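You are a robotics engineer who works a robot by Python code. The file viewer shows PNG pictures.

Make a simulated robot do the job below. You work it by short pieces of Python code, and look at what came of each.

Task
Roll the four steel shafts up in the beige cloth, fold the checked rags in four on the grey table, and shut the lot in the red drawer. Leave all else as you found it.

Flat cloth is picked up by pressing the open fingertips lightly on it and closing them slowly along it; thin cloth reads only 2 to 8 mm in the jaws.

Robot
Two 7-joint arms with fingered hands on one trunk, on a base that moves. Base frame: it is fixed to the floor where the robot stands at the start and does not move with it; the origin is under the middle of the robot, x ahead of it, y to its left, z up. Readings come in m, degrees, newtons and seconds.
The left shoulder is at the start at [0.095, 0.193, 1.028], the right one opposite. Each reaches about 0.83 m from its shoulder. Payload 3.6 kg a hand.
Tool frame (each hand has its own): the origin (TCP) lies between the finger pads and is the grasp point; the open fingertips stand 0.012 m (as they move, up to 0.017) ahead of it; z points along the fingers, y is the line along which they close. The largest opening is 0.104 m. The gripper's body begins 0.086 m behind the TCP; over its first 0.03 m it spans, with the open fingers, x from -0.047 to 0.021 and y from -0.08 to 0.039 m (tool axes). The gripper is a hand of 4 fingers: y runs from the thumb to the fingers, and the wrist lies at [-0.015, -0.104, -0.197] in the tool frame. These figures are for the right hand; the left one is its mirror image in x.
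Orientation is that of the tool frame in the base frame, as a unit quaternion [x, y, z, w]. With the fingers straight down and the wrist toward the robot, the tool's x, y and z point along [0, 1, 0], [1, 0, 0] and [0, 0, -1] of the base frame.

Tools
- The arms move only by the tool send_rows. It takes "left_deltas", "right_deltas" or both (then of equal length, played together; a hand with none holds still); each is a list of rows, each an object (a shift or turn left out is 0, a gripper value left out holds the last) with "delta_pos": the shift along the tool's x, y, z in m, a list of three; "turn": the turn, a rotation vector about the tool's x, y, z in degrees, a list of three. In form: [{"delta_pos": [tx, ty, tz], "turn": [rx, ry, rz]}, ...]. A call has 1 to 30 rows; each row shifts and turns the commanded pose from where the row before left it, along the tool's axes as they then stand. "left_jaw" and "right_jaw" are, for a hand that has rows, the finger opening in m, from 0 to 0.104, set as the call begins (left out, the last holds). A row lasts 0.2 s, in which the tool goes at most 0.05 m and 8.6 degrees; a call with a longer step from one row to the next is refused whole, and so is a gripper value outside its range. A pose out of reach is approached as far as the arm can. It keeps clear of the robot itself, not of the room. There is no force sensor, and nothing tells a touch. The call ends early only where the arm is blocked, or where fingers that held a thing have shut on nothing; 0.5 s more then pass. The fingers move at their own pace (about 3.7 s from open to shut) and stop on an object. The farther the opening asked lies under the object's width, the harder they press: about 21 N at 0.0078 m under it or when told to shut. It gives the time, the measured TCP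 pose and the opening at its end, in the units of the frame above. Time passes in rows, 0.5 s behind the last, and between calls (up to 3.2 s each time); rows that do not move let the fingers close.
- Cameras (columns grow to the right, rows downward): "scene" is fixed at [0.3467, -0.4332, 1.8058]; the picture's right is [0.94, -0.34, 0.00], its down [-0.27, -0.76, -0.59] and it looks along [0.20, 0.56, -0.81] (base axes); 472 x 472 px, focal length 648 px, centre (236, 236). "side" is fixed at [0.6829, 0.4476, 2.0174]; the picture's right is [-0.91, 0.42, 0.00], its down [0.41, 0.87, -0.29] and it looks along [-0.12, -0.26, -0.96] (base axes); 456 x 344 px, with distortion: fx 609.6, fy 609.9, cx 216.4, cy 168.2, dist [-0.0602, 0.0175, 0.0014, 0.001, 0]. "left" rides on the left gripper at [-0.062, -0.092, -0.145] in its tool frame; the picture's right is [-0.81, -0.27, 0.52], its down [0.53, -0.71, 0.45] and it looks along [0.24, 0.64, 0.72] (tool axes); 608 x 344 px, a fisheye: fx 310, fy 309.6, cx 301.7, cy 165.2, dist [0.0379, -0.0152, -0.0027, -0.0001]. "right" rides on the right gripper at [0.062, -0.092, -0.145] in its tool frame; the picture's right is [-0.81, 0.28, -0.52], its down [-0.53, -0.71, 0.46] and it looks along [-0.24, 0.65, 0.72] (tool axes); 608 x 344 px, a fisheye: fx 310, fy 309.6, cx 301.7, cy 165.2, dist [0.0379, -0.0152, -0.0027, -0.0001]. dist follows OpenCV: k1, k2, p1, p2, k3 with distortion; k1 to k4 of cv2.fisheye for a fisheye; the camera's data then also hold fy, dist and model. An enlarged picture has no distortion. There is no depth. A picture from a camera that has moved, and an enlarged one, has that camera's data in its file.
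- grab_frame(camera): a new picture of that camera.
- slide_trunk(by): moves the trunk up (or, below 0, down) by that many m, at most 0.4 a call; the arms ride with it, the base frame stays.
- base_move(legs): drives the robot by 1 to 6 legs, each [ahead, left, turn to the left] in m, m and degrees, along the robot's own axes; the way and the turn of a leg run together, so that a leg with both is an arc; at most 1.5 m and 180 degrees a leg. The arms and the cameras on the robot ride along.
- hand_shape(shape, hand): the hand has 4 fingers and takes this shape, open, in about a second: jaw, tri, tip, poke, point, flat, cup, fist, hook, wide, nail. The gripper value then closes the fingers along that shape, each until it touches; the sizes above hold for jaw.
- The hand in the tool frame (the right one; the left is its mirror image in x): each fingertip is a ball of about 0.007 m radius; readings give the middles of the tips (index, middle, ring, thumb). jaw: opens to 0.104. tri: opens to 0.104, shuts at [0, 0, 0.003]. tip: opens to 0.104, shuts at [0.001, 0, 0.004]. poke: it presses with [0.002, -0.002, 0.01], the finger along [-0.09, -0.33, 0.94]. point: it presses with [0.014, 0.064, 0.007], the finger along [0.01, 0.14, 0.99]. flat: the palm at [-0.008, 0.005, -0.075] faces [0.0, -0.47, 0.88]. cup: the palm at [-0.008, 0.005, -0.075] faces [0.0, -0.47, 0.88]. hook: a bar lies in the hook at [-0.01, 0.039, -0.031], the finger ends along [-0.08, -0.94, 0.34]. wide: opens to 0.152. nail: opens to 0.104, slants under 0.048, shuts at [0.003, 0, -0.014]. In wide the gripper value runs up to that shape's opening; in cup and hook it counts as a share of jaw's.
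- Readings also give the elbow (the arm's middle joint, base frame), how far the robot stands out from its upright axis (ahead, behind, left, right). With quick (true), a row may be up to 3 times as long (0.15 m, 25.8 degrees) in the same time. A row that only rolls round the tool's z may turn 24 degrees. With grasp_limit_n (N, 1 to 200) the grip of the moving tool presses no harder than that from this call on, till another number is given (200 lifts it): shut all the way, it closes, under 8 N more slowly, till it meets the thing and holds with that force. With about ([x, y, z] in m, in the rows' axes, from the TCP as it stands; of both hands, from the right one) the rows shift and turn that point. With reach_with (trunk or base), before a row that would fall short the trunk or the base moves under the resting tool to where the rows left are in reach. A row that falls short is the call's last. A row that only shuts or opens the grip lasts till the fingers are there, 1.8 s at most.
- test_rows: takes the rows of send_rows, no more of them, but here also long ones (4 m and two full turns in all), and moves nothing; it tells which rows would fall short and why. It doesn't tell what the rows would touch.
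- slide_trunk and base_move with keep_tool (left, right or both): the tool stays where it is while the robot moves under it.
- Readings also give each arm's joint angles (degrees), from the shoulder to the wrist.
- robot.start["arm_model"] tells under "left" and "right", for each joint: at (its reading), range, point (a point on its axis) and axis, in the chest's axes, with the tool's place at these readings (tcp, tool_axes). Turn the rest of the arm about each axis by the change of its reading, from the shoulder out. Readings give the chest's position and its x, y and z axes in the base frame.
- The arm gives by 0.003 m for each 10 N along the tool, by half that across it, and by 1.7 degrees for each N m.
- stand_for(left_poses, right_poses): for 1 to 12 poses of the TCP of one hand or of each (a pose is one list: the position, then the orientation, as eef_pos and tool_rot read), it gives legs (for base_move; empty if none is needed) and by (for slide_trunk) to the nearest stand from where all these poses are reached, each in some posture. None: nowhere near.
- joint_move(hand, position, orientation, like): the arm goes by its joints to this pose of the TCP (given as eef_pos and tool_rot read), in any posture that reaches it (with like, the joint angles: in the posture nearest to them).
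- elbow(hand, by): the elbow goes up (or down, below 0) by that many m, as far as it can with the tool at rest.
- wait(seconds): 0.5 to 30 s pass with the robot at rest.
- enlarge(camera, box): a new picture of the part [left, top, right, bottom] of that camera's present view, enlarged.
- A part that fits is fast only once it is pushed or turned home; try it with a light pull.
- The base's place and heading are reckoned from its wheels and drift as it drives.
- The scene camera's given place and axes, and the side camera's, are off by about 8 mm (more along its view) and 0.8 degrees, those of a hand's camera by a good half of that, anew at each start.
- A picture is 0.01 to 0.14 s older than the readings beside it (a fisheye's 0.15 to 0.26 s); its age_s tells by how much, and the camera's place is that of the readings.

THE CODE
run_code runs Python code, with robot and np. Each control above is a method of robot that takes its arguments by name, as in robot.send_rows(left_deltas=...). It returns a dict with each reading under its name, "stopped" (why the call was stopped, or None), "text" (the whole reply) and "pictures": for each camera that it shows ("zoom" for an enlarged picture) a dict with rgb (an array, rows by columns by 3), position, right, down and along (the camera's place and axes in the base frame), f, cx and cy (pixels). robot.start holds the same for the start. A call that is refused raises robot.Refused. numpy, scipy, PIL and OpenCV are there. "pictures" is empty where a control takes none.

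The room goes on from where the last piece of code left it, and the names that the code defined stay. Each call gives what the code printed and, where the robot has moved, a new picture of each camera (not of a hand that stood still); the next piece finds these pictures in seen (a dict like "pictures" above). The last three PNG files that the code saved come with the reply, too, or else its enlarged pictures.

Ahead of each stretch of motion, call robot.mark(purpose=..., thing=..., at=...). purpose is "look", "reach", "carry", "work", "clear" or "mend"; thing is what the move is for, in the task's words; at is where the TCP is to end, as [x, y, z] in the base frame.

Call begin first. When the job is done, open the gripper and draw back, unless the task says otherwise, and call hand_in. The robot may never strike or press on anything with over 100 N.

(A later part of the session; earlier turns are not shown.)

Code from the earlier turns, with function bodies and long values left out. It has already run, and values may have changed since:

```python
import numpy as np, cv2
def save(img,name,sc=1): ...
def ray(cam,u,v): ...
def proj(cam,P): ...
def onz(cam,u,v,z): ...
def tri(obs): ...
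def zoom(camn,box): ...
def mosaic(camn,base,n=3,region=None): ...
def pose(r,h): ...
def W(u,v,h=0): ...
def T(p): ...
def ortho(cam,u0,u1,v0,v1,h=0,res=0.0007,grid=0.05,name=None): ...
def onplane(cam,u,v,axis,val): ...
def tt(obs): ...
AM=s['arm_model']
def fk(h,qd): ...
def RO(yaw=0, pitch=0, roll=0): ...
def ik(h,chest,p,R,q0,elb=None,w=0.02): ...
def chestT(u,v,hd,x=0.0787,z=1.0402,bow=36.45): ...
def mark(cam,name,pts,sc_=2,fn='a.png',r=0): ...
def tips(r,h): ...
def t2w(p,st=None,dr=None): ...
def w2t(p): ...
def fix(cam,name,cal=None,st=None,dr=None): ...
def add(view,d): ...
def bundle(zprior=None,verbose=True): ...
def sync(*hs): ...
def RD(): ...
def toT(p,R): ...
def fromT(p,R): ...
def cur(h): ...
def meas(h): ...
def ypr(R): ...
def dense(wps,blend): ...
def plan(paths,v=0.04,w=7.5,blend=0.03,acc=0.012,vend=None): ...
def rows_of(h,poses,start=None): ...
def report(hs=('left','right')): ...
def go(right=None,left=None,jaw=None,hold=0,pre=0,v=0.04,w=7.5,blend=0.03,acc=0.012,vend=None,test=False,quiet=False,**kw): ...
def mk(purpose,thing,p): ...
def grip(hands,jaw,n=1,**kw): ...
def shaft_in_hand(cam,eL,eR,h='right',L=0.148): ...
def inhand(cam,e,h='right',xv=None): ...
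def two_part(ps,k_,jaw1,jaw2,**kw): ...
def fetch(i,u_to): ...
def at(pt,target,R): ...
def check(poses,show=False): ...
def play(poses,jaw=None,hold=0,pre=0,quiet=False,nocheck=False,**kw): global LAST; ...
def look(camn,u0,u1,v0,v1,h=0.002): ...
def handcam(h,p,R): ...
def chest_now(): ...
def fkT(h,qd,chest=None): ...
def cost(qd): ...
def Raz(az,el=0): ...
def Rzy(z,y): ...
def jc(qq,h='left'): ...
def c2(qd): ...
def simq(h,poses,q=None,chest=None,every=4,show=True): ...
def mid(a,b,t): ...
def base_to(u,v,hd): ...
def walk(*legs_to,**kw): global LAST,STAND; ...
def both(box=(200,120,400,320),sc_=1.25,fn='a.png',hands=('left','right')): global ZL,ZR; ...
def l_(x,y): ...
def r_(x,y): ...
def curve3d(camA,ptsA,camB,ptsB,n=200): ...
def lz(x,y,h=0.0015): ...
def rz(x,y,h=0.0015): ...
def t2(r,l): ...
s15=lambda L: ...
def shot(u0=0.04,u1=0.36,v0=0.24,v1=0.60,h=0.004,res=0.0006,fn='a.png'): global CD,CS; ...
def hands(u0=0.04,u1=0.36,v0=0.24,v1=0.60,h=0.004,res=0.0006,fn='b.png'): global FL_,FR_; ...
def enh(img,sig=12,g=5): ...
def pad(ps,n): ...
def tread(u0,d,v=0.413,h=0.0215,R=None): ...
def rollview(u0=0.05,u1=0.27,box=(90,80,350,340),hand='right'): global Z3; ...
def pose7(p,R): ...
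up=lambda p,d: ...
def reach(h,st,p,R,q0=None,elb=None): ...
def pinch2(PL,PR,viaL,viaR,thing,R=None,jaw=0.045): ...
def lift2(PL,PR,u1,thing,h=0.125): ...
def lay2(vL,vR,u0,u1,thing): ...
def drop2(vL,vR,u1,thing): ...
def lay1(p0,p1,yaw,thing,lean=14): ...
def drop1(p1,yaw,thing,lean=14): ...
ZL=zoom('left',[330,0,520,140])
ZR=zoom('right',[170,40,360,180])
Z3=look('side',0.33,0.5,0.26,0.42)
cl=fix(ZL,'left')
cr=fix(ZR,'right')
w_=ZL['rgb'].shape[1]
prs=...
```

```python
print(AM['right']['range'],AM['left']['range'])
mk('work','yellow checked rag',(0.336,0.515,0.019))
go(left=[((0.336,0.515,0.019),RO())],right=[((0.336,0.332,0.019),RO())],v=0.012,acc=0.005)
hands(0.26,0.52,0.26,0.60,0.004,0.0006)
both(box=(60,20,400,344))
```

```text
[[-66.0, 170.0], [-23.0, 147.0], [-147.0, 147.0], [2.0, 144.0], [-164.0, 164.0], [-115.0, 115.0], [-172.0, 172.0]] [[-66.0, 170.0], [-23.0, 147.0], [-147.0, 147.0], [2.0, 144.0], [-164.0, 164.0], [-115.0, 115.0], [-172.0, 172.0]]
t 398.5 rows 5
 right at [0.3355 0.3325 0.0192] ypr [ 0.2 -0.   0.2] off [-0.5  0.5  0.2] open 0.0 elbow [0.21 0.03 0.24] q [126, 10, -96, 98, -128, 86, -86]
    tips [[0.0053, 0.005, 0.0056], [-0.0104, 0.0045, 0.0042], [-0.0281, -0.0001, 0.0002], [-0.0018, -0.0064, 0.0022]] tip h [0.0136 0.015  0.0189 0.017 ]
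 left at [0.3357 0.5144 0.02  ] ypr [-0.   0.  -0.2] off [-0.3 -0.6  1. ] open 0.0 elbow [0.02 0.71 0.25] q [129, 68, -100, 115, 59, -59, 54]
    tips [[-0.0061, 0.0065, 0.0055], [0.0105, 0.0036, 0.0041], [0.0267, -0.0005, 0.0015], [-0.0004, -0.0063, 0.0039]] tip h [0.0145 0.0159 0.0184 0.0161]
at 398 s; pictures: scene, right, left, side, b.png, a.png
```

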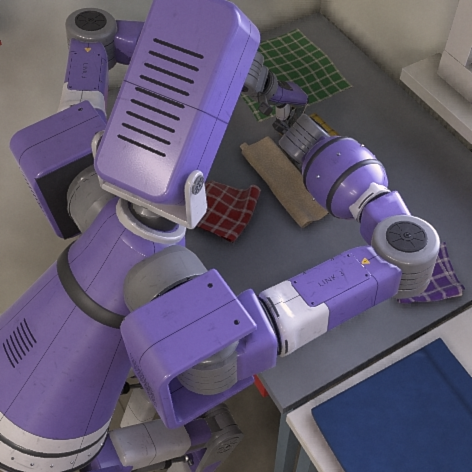

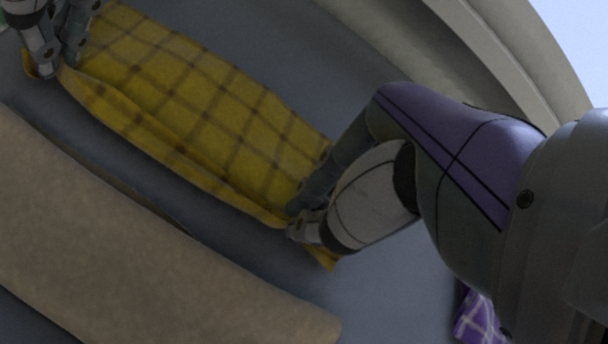

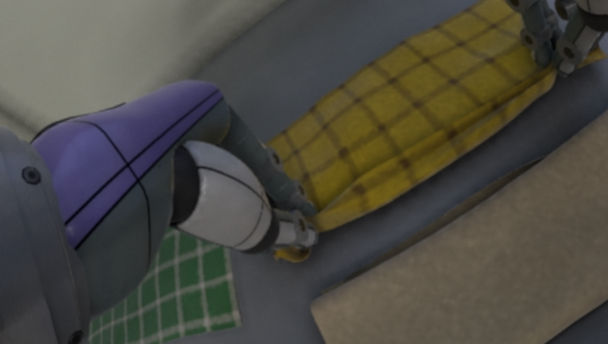

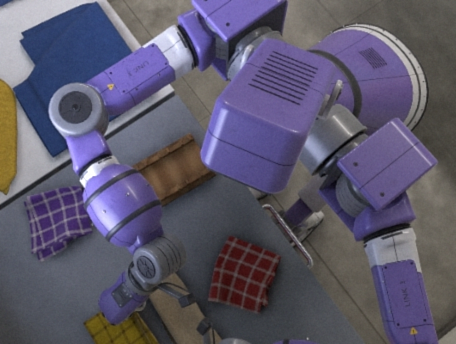

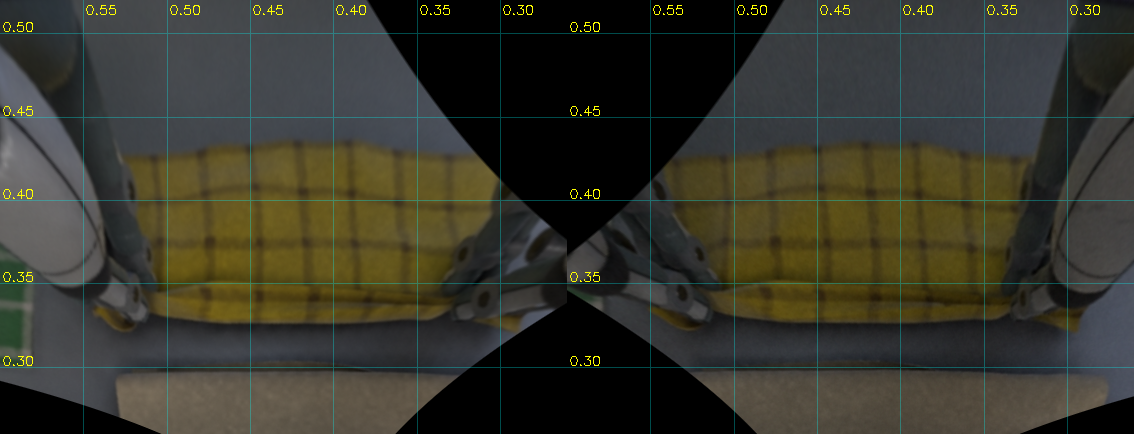

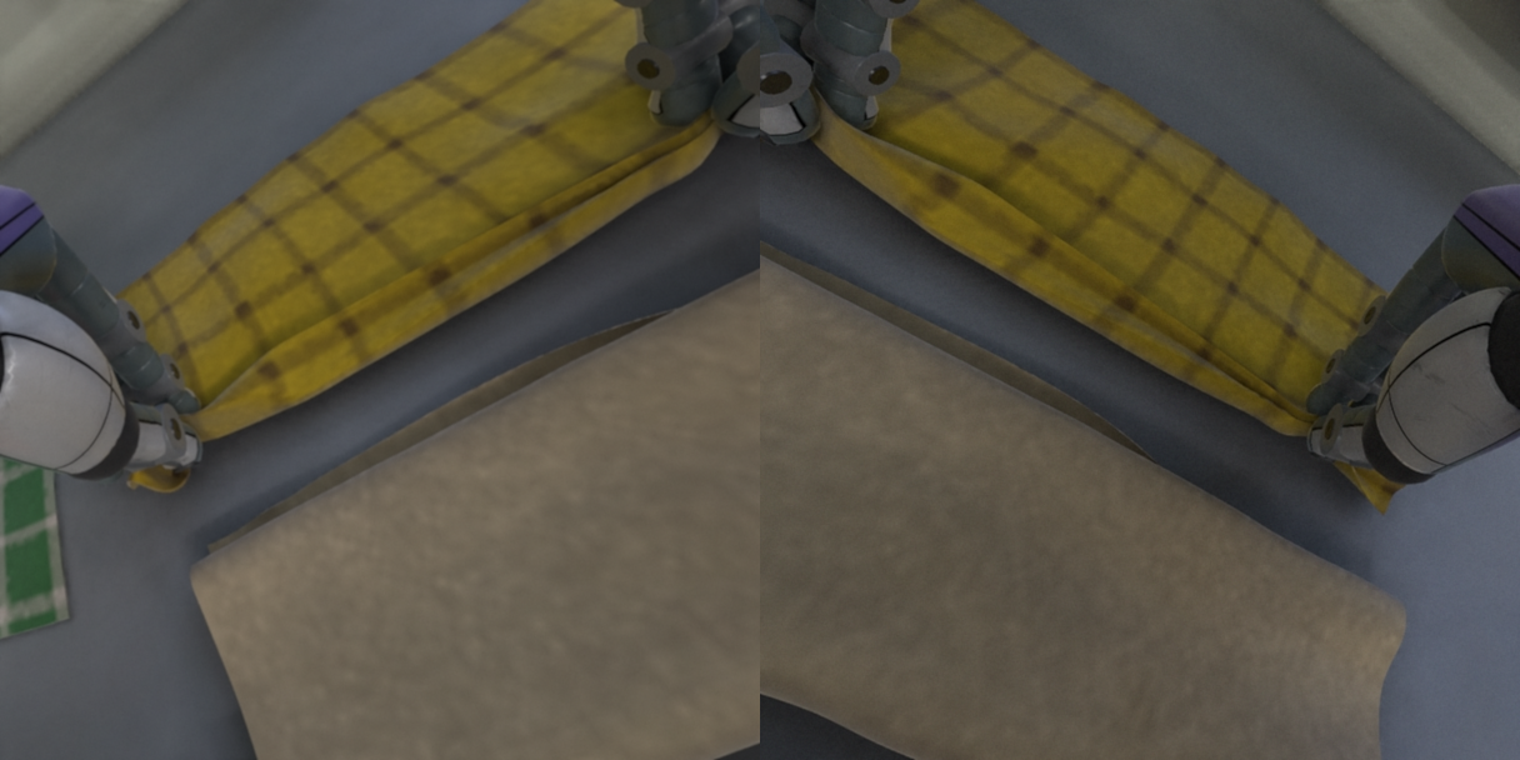

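```python
mk('clear','yellow checked rag',(0.319,0.515,0.035))
go(left=[((0.319,0.515,0.035),RO(0,14,0))],right=[((0.319,0.332,0.035),RO(0,14,0))],jaw=0.026,pre=3,v=0.006,w=3.5,acc=0.004)
hands(0.26,0.52,0.26,0.60,0.004,0.0006)
both(box=(60,20,400,344))
```

```text
t 401.4 rows 9
 right at [0.3185 0.3316 0.0356] ypr [-0.1 14.  -0.1] off [-0.5 -0.4  0.6] open 0.0268 elbow [0.21 0.03 0.25] q [127, 9, -90, 91, -112, 88, -95]
    tips [[0.0055, 0.0203, 0.0045], [-0.0106, 0.0213, 0.0038], [-0.027, 0.0217, -0.0002], [0.001, -0.0213, 0.003]] tip h [0.0263 0.0268 0.0306 0.0379]
 left at [0.3189 0.5146 0.0362] ypr [-0.  14.  -0.2] off [-0.1 -0.4  1.2] open 0.0273 elbow [0.04 0.7  0.27] q [136, 63, -101, 107, 77, -69, 44]
    tips [[-0.0059, 0.02, 0.0041], [0.0111, 0.0199, 0.004], [0.0271, 0.0201, -0.0013], [0.0002, -0.0208, 0.003]] tip h [0.0274 0.0274 0.0325 0.0383]
at 401 s; pictures: scene, right, left, side, b.png, a.png
```

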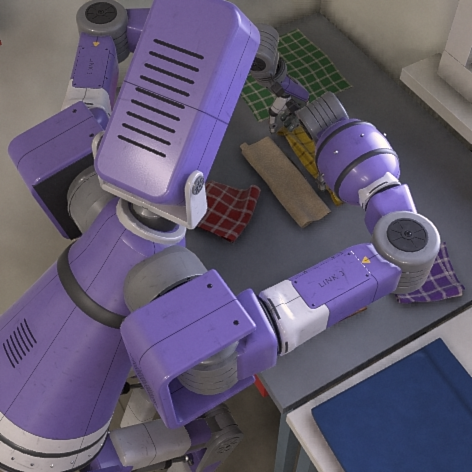

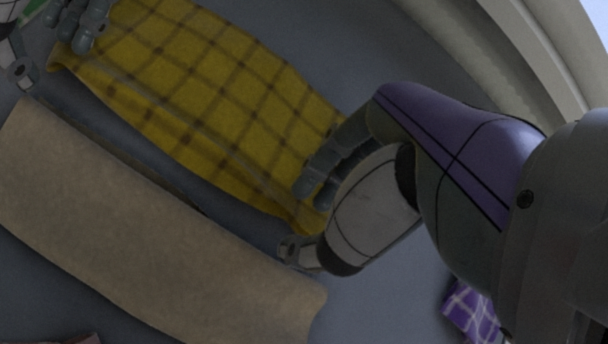

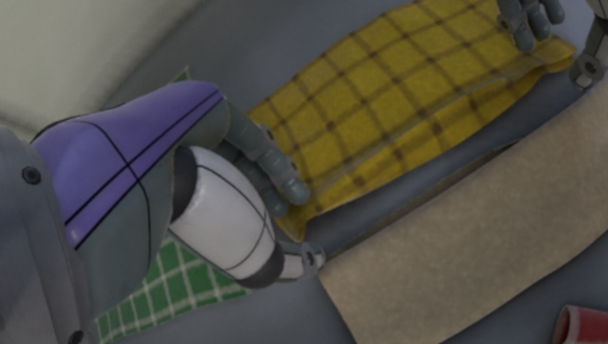

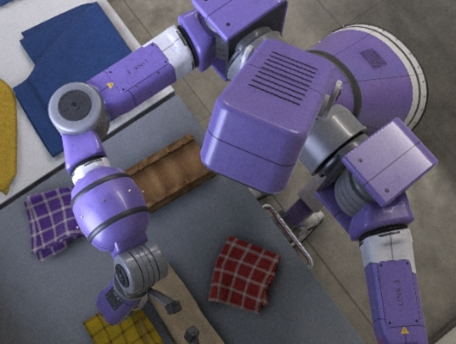

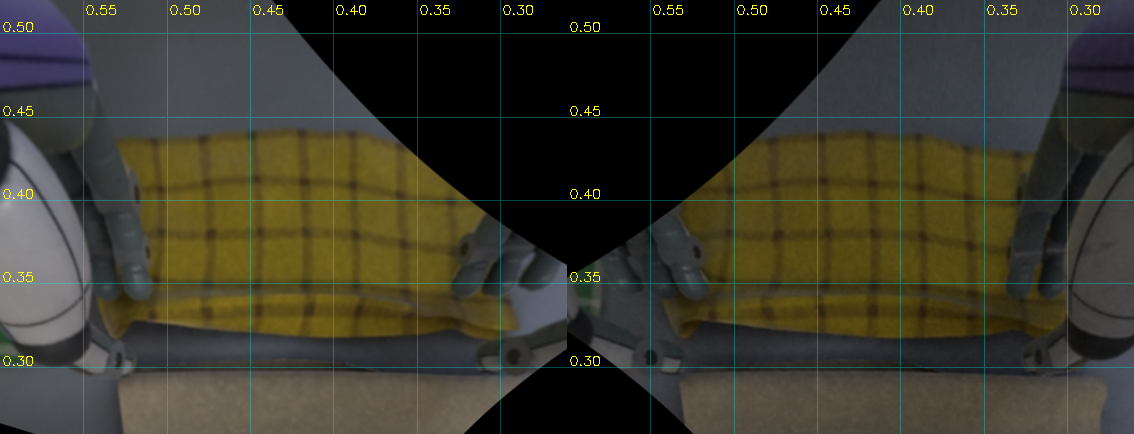

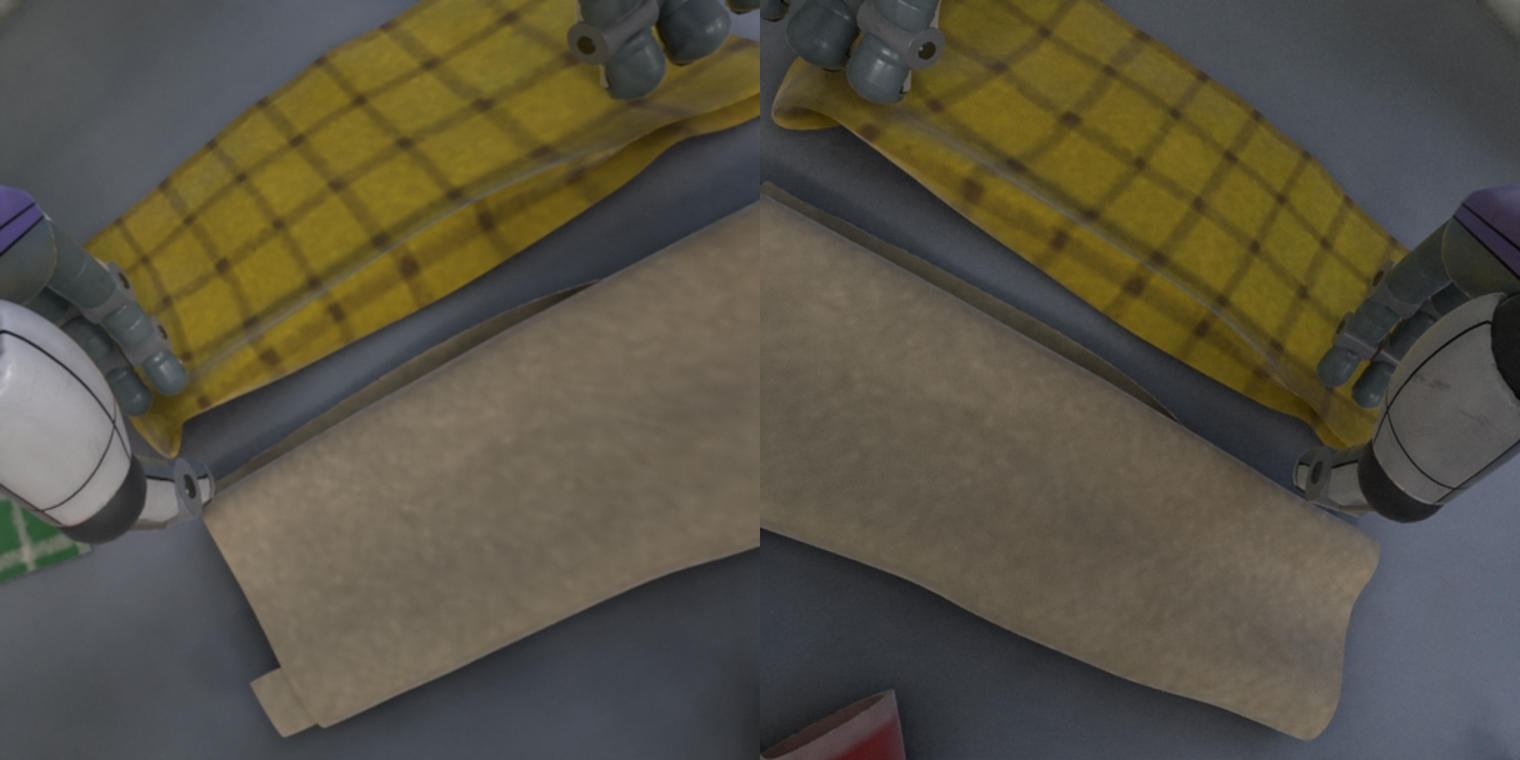

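```python
P2=np.array([0.373,0.429,0.009])
wl=[((0.335,0.51,0.062),RO(-12,10,0)),((0.365,0.46,0.07),RO(-65,2,0)),(up(P2,0.04),RO(-90,0,0))]
wr=[((0.322,0.315,0.07),RO(0,10,0)),((0.33,0.12,0.11),RO(0,2,0)),((0.32,-0.05,0.11),RO())]
ps=plan({'left':wl,'right':wr},0.04,7.5,0.03,0.01)
o=simq('left',ps['left']); print(len(ps['left']))
mk('reach','yellow checked rag',up(P2,0.04))
play(ps,jaw={'left':0.042,'right':0.045})
shot(0.26,0.50,0.10,0.60,0.004,0.0006)
hands(0.26,0.52,0.26,0.60,0.004,0.0006)
```

```text
left 0 [127.  63. -90. 107.  75. -73.  42.] tcp [0.32 0.51 0.04] elbow [0.03 0.7  0.25] wrist [0.27 0.53 0.25] err 0.0
left 4 [112.  61. -67. 103.  78. -74.  16.] tcp [0.34 0.5  0.06] elbow [0.04 0.69 0.22] wrist [0.28 0.54 0.27] err 0.0
left 8 [107.  54. -58.  93.  90. -76. -19.] tcp [0.36 0.47 0.07] elbow [0.06 0.67 0.2 ] wrist [0.31 0.55 0.27] err 0.0
left 12 [107.  44. -56.  78. 100. -84. -51.] tcp [0.37 0.44 0.06] elbow [0.1  0.64 0.18] wrist [0.36 0.55 0.26] err 0.0
left 16 [109.  39. -58.  71. 103. -89. -64.] tcp [0.37 0.43 0.05] elbow [0.12 0.61 0.18] wrist [0.39 0.53 0.25] err 0.0
17
t 405.2 rows 17
 left at [0.3729 0.4286 0.05  ] ypr [-89.8  -0.    0.1] off [-0.1 -0.4  1. ] open 0.0424 elbow [0.12 0.63 0.24] q [124, 43, -86, 71, 121, -77, -68]
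    tips [[-0.0057, 0.0278, 0.0047], [0.0108, 0.0287, 0.0041], [0.0279, 0.0277, 0.0002], [-0.0002, -0.0291, 0.0038]] tip h [0.0453 0.0459 0.0499 0.0462]
 right at [ 0.3196 -0.0499  0.1106] ypr [-0.   0.2 -0.1] off [-0.4  0.1  0.6] open 0.0445 elbow [ 0.01 -0.25  0.26] q [130, 78, -81, 122, -110, 74, -131]
    tips [[0.0064, 0.0304, 0.0042], [-0.0113, 0.0303, 0.0037], [-0.0283, 0.0299, 0.0], [-0.0005, -0.03, 0.0031]] tip h [0.1063 0.1068 0.1106 0.1076]
at 405 s; pictures: scene, right, left, side, a.png, b.png
```

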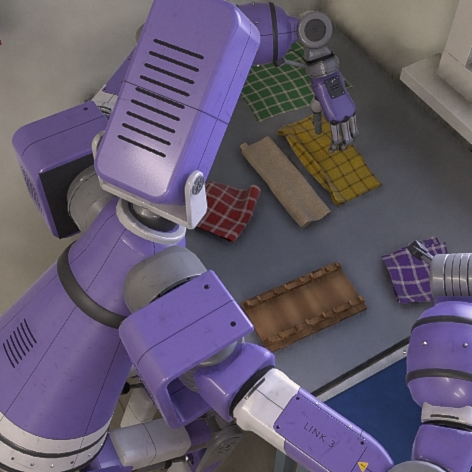

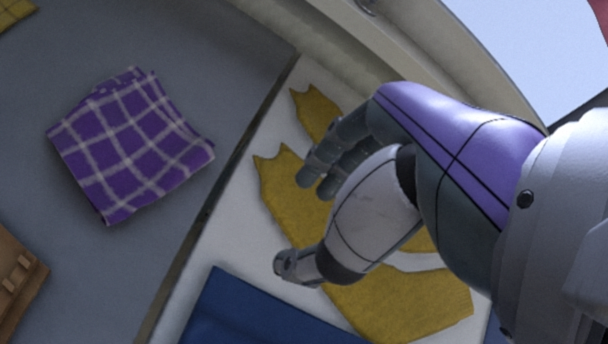

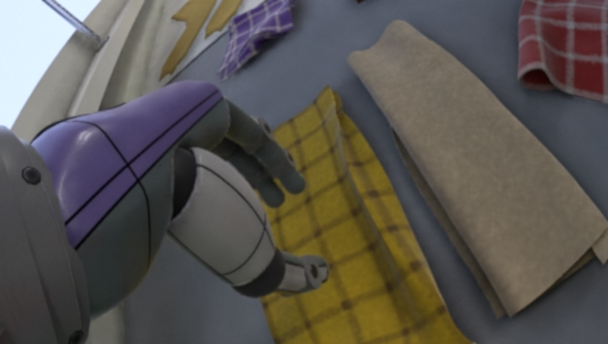

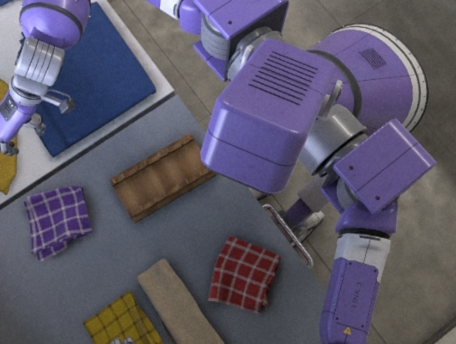

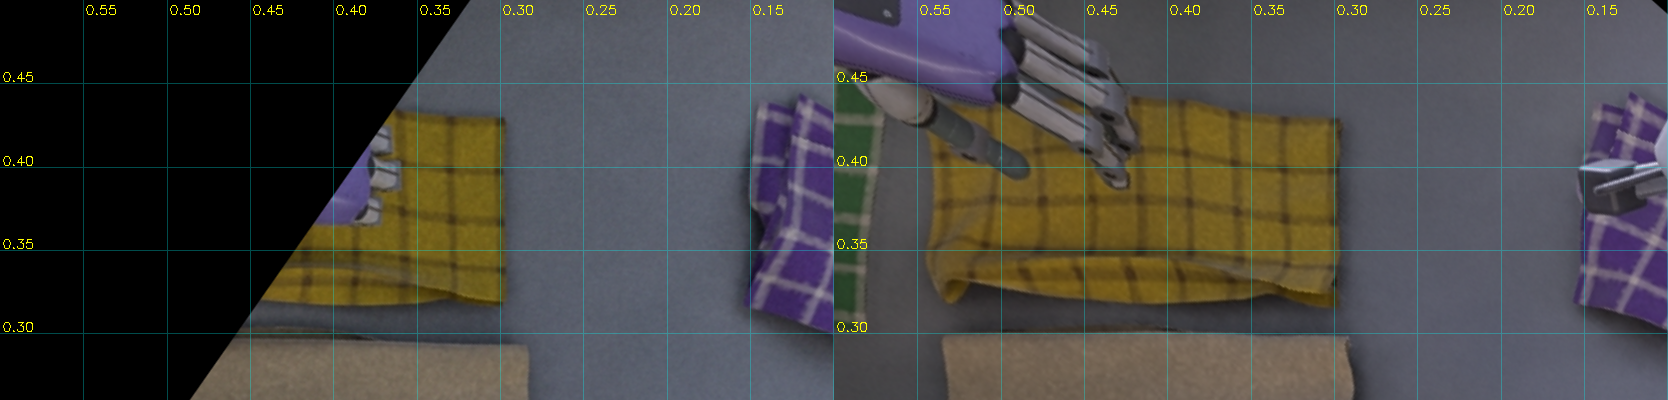

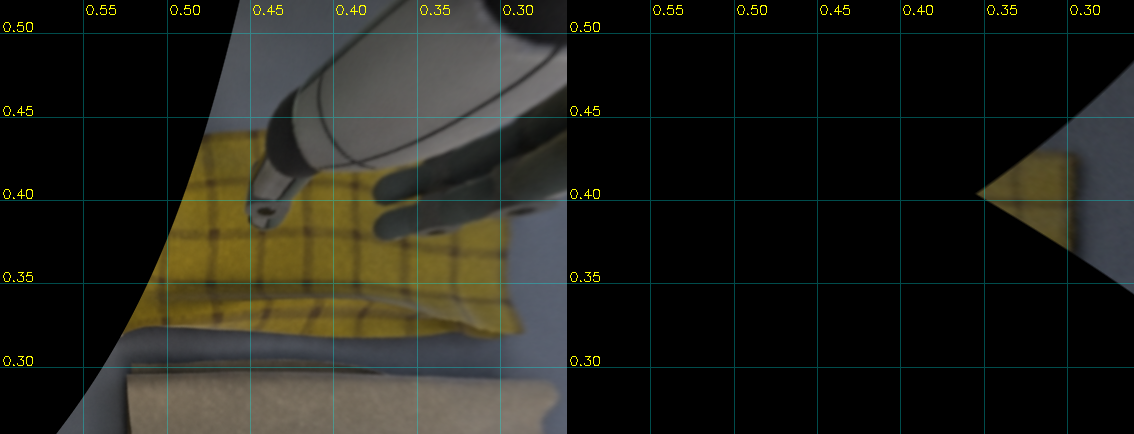

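```python
P2=np.array([0.374,0.426,0.009]); R2=RO(-90,0,0)
mk('reach','yellow checked rag',P2)
go(left=[(up(P2,0.02),R2),(P2,R2)],v=0.02,acc=0.006,vend=0.0025,blend=0.01)
grip(['left'],0.0,n=2,grasp_limit_n=20)
both(box=(60,20,400,344),hands=('left',),fn='b.png')
shot(0.26,0.50,0.24,0.60,0.004,0.0005)
```

```text
t 406.7 rows 7
 left at [0.3742 0.4262 0.0127] ypr [-89.7  -0.    0.2] off [0.2 0.2 3.7] open 0.0424 elbow [0.12 0.63 0.22] q [120, 42, -85, 70, 120, -74, -70]
    tips [[-0.0057, 0.0278, 0.0047], [0.0108, 0.0287, 0.0041], [0.0279, 0.0277, 0.0002], [-0.0002, -0.0291, 0.0038]] tip h [0.008  0.0087 0.0126 0.0089]
t 409.8 rows 2
 left at [0.3742 0.4256 0.0141] ypr [-89.8  -0.    0.3] off [ 0.2 -0.4  5.1] open 0.0 elbow [0.12 0.63 0.22] q [120, 42, -85, 70, 120, -74, -70]
    tips [[-0.0048, 0.0065, 0.0051], [0.0116, 0.0049, 0.0052], [0.0274, -0.0003, 0.0008], [0.0008, -0.0085, 0.0037]] tip h [0.009  0.009  0.0135 0.0104]
at 410 s; pictures: scene, left, side, b.png, a.png
```

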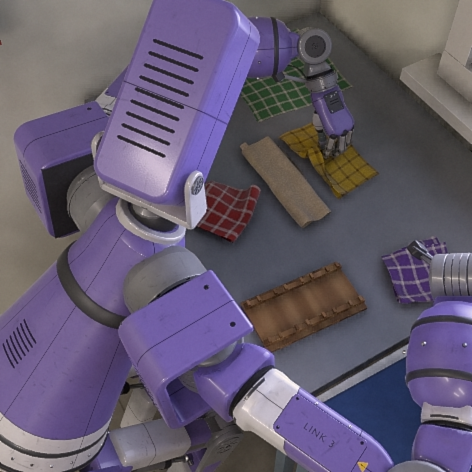

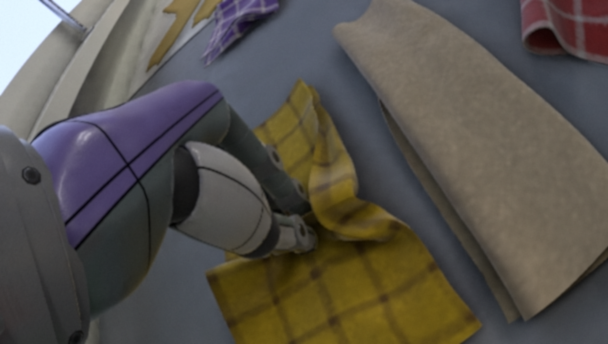

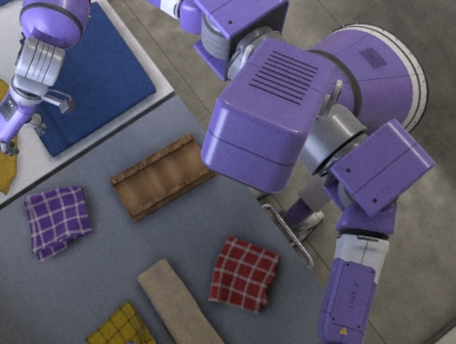

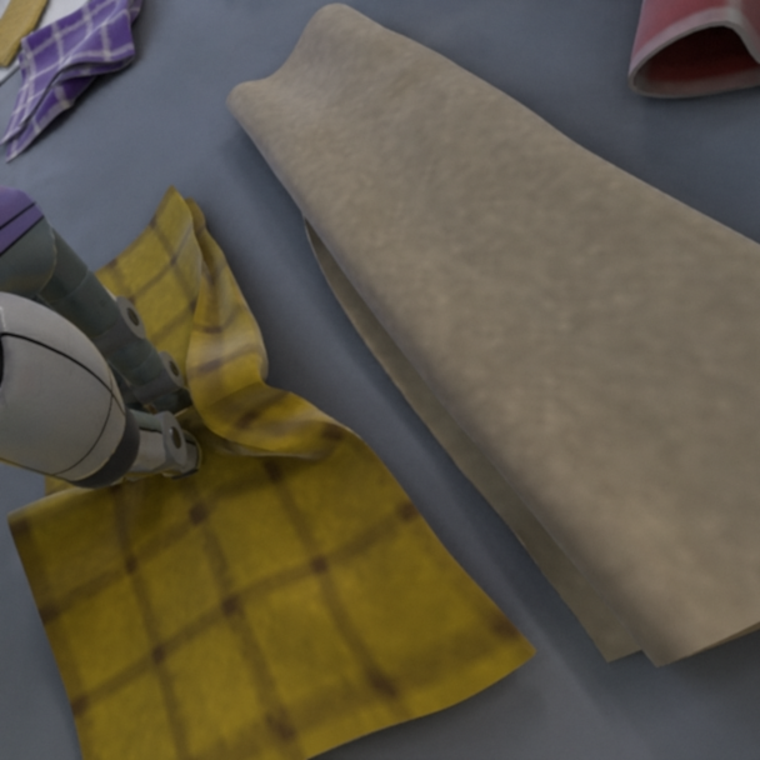

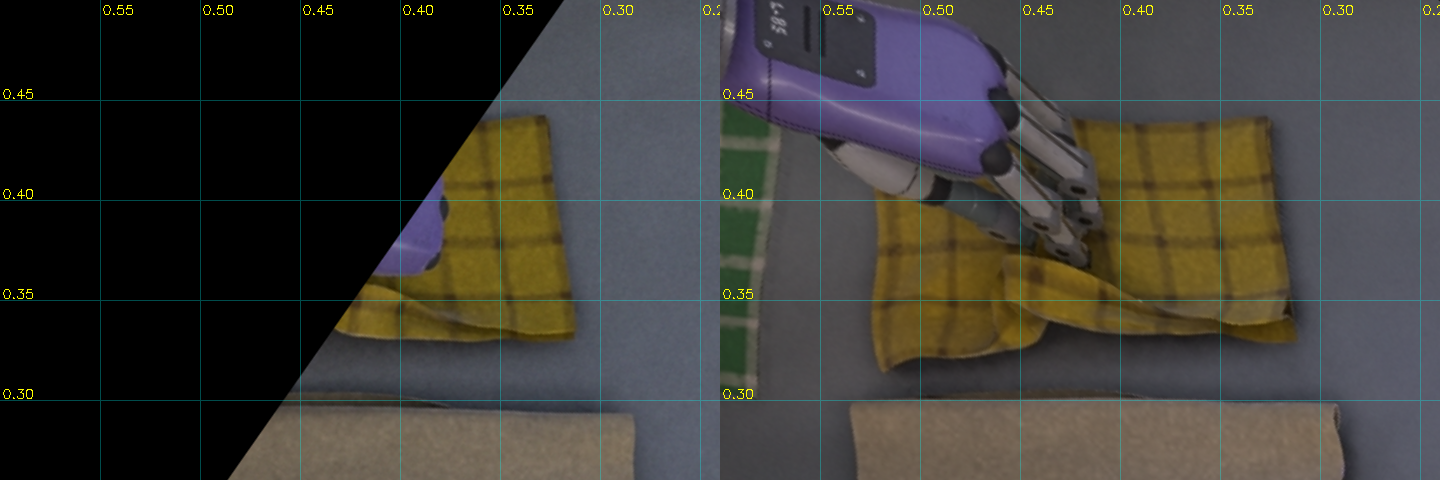

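```python
p0=np.array([0.468,0.35,0.145])
mk('work','yellow checked rag',p0)
go(left=[(up(P2,0.06),R2),((0.41,0.40,0.13),R2),(p0,R2)],v=0.024,acc=0.007,blend=0.03)
both(box=(60,20,400,344),hands=('left',),fn='b.png')
Z3=look('scene',0.36,0.56,0.25,0.5,0.07); ZR=zoom('right',[0,0,200,150])
save(Z3['rgb'],'a.png',1.3)
```

```text
left hand would fall short: row 11, 12 (row 11: the arm is stretched; short by 0.01 m and 0.0 degrees; no clear posture reaches the last pose from here; it does with the base 0.1 m ahead and 0.0 to the left; it does with the tool turned by [25.0, -17.0, 0.0] degrees about the base axes; with reach_with the robot looks for a place from which the rows are in reach)
left fingertips at the last pose, as now bent (base frame): [[0.938, 0.342, 0.922], [0.954, 0.347, 0.922], [0.969, 0.354, 0.927], [0.941, 0.357, 0.923]]
Traceback (most recent call last):
  File "code180", line 3, in <module>
    go(left=[(up(P2,0.06),R2),((0.41,0.40,0.13),R2),(p0,R2)],v=0.024,acc=0.007,blend=0.03)
    ~~^^^^^^^^^^^^^^^^^^^^^^^^^^^^^^^^^^^^^^^^^^^^^^^^^^^^^^^^^^^^^^^^^^^^^^^^^^^^^^^^^^^^
  File "code15", line 79, in go
    return play(ps,jaw,hold,pre,quiet,**kw)
  File "code33", line 11, in play
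    if moving and not nocheck and not check(poses): raise RuntimeError('not in reach; nothing moved')
                                                    ^^^^^^^^^^^^^^^^^^^^^^^^^^^^^^^^^^^^^^^^^^^^^^^^^
RuntimeError: not in reach; nothing moved
at 410 s; pictures: scene, side
```

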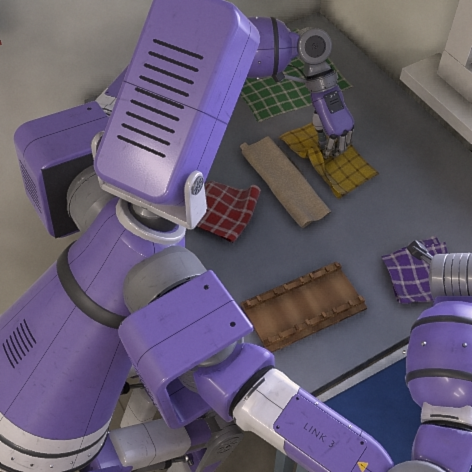

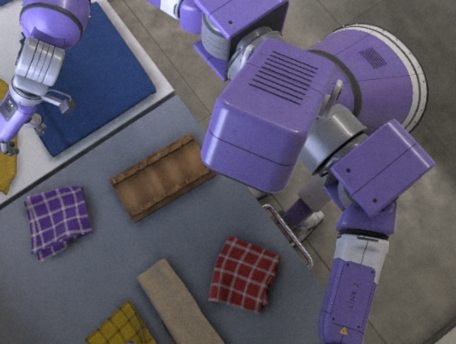

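```python
yw=-82; R3=RO(yw,0,0); p0=np.array([0.443,0.355,0.145]); p1=np.array([0.370,0.192])
wl=[(up(P2,0.06),R2),((0.40,0.40,0.13),RO(-86,0,0)),(p0,R3)]
f=lambda t,h:(*(p0[:2]+t*(p1-p0[:2])),h)
w2=[(f(0.2,0.100),RO(yw,2,0)),(f(0.6,0.054),RO(yw,6,0)),(f(1.0,0.026),RO(yw,14,0))]
ps=plan({'left':wl+w2},0.024,7.5,0.03,0.007); ok=check(ps,True); o=simq('left',ps['left'],every=3)
if ok:
    mk('work','yellow checked rag',p0)
    go(left=wl,v=0.024,acc=0.007,blend=0.03)
    both(box=(60,20,400,344),hands=('left',),fn='b.png')
    Z3=look('scene',0.36,0.56,0.25,0.5,0.07); save(Z3['rgb'],'a.png',1.3)
```

```text
every row is in reach
left fingertips at the last pose, as now bent (base frame): [[0.87, 0.17, 0.802], [0.885, 0.177, 0.802], [0.9, 0.185, 0.808], [0.871, 0.185, 0.806]]
left 0 [115.  42. -77.  70. 115. -77. -69.] tcp [0.37 0.43 0.01] elbow [0.11 0.62 0.21] wrist [0.39 0.53 0.21] err 0.0
left 3 [114.  40. -64.  70. 108. -87. -63.] tcp [0.38 0.42 0.07] elbow [0.12 0.62 0.2 ] wrist [0.39 0.53 0.26] err 0.0
left 6 [120.  32. -60.  62. 104. -91. -57.] tcp [0.4  0.4  0.13] elbow [0.15 0.58 0.23] wrist [0.41 0.5  0.32] err 0.0
left 9 [123.  21. -59.  50.  98. -90. -55.] tcp [0.44 0.34 0.13] elbow [0.17 0.52 0.24] wrist [0.44 0.45 0.33] err 0.0
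left 12 [117.  20. -62.  62.  94. -84. -46.] tcp [0.42 0.3  0.08] elbow [0.17 0.52 0.21] wrist [0.42 0.39 0.29] err 0.0
left 15 [115.  15. -67.  68.  89. -80. -36.] tcp [0.39 0.24 0.05] elbow [0.18 0.5  0.2 ] wrist [0.4  0.32 0.26] err 0.0
left 18 [116.   9. -72.  67.  85. -80. -29.] tcp [0.37 0.2  0.03] elbow [0.18 0.46 0.2 ] wrist [0.38 0.25 0.24] err 0.0
left 19 [116.   8. -72.  67.  85. -80. -29.] tcp [0.37 0.19 0.03] elbow [0.18 0.46 0.2 ] wrist [0.38 0.25 0.24] err 0.0
t 412.6 rows 12
 left at [0.4426 0.3549 0.1462] ypr [-81.9  -0.    0.1] off [-0.4 -0.1  1.2] open 0.0 elbow [0.18 0.54 0.29] q [134, 23, -85, 46, 122, -82, -60]
    tips [[-0.0048, 0.0065, 0.0051], [0.0116, 0.0049, 0.0052], [0.0274, -0.0003, 0.0008], [0.0008, -0.0085, 0.0037]] tip h [0.1411 0.141  0.1455 0.1425]
at 414 s; pictures: scene, left, side, b.png, a.png
```

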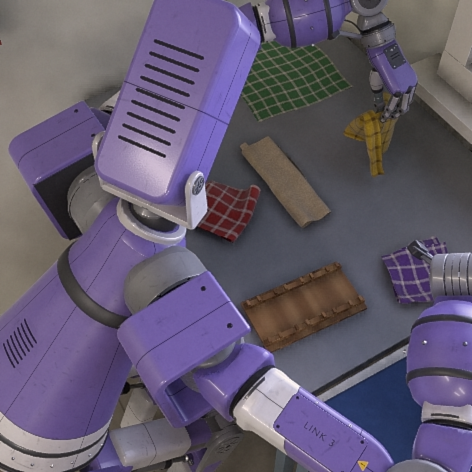

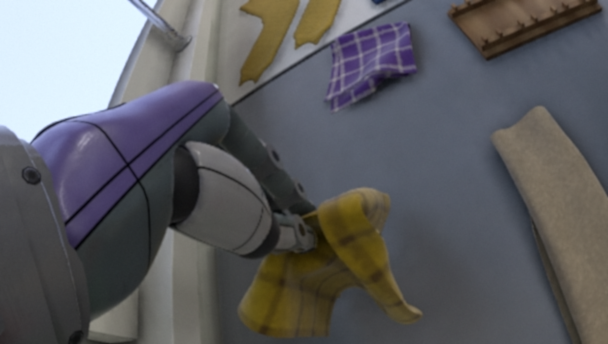

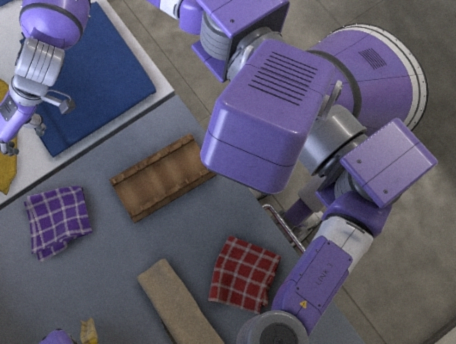

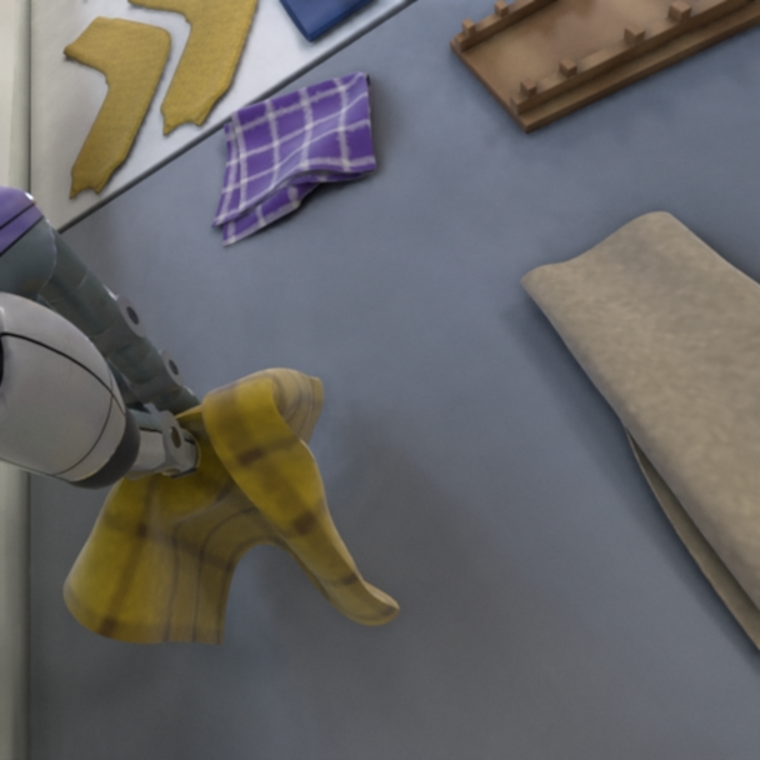

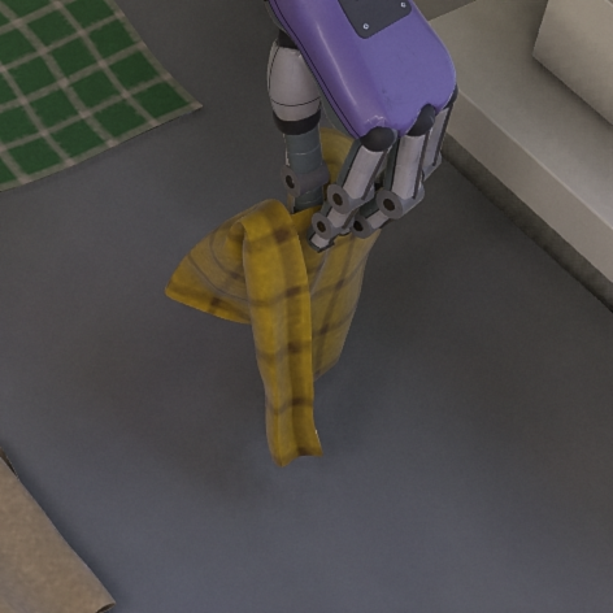

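```python
lay1(p0,p1,yw,'yellow checked rag')
both(box=(60,20,400,344),hands=('left',),fn='b.png')
shot(0.24,0.50,0.10,0.38,0.006,0.0004)
```

```text
t 417.0 rows 15
 left at [0.3699 0.1919 0.0273] ypr [-81.9  13.7  -0. ] off [-0.1 -0.1  1.3] open 0.0 elbow [0.19 0.47 0.26] q [130, 10, -98, 68, 108, -65, -30]
    tips [[-0.005, 0.0063, 0.0051], [0.0116, 0.0049, 0.0052], [0.0274, -0.0003, 0.0008], [0.0008, -0.0085, 0.0037]] tip h [0.0209 0.0211 0.0266 0.0257]
at 417 s; pictures: scene, left, side, b.png, a.png
```

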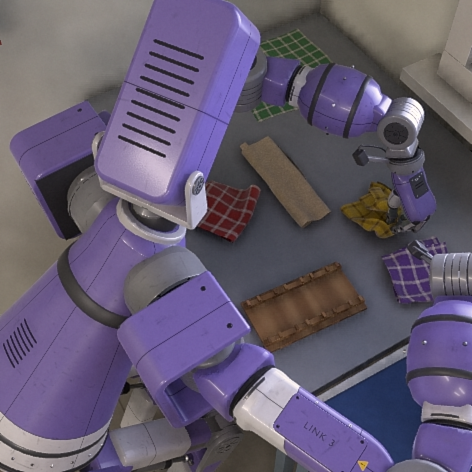

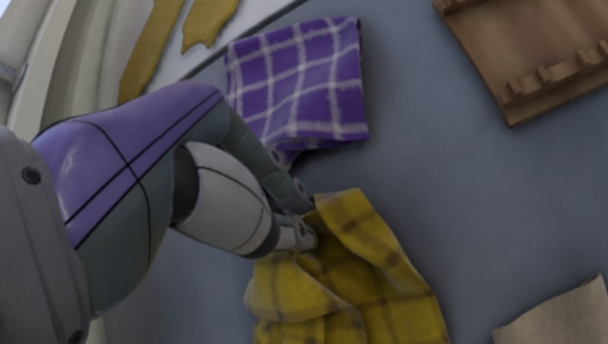

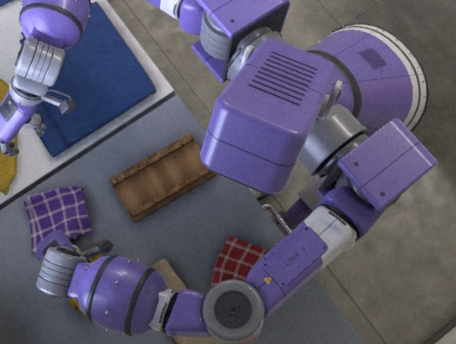

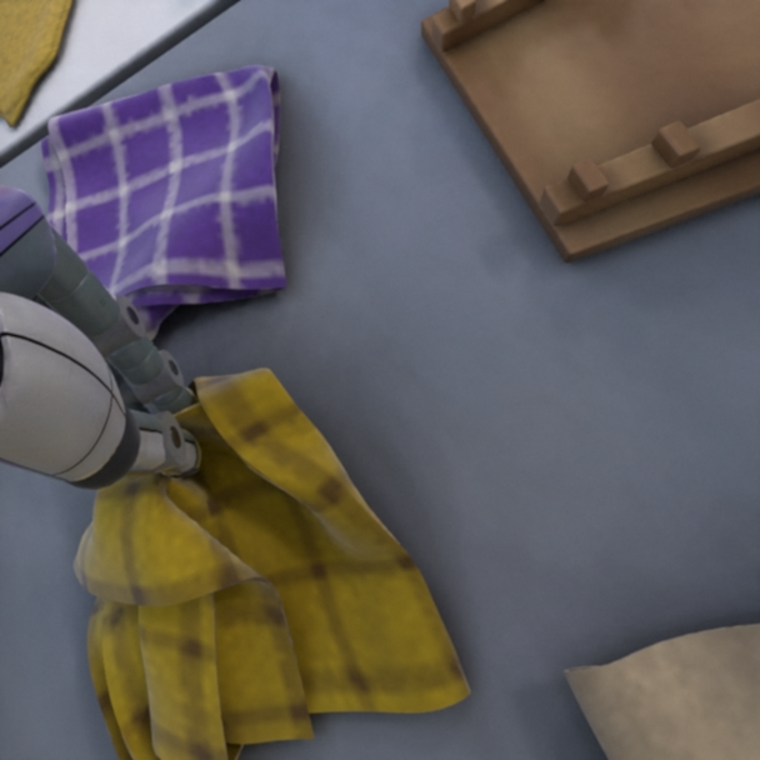

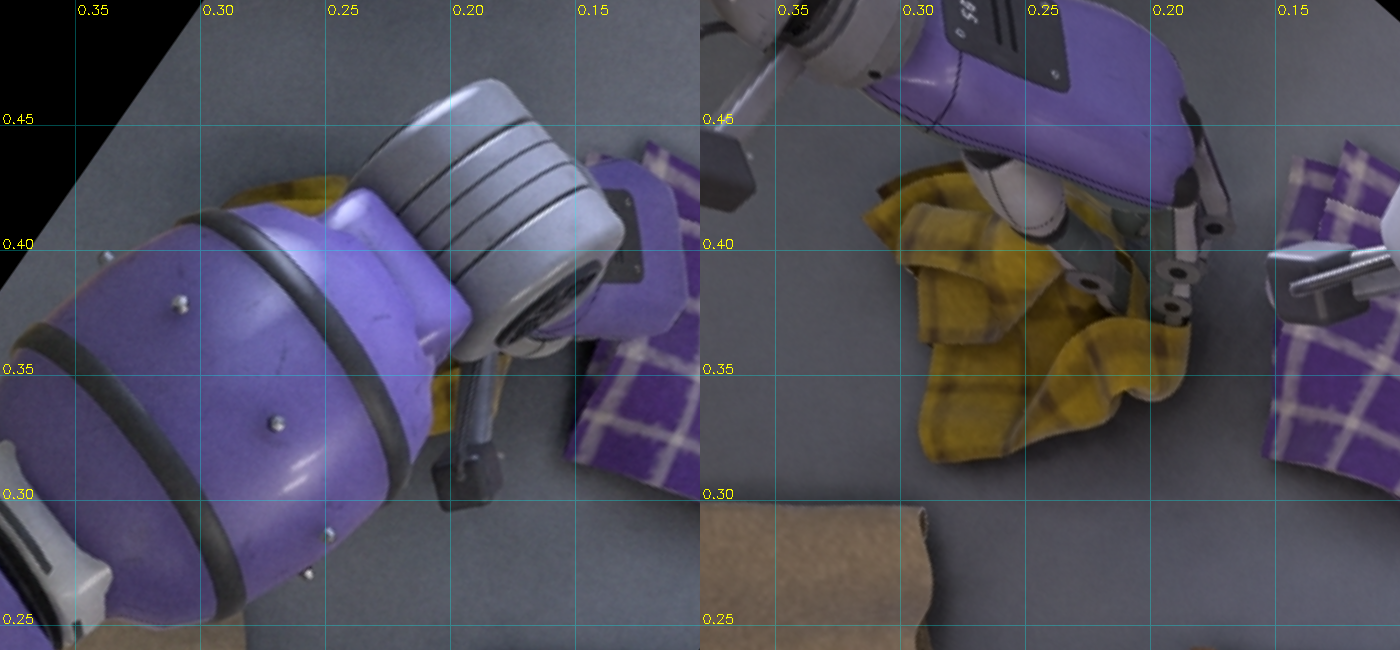

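```python
d=np.array([np.cos(np.radians(yw)),np.sin(np.radians(yw)),0]); p=np.array([p1[0],p1[1],0.026])
wl=[(p+0.006*d+[0,0,0.002],RO(yw,12,0)),(p+0.012*d+[-0.01,0,0.05],RO(yw+6,4,0))]
mk('clear','yellow checked rag',wl[-1][0]); go(left=wl,jaw=0.034,pre=4,v=0.012,acc=0.005,blend=0.005)
both(box=(60,20,400,344),hands=('left',),fn='b.png')
shot(0.24,0.50,0.10,0.38,0.006,0.0004)
```

```text
t 420.3 rows 11
 left at [0.3613 0.1805 0.0769] ypr [-75.7   3.9   0. ] off [-0.4  0.4  0.9] open 0.0348 elbow [0.19 0.5  0.28] q [133, 17, -94, 78, 108, -58, -21]
    tips [[-0.0056, 0.0241, 0.0038], [0.012, 0.0234, 0.0039], [0.0268, 0.0253, 0.0005], [-0.0001, -0.0242, 0.0035]] tip h [0.0715 0.0714 0.0747 0.075 ]
at 420 s; pictures: scene, left, side, b.png, a.png
```

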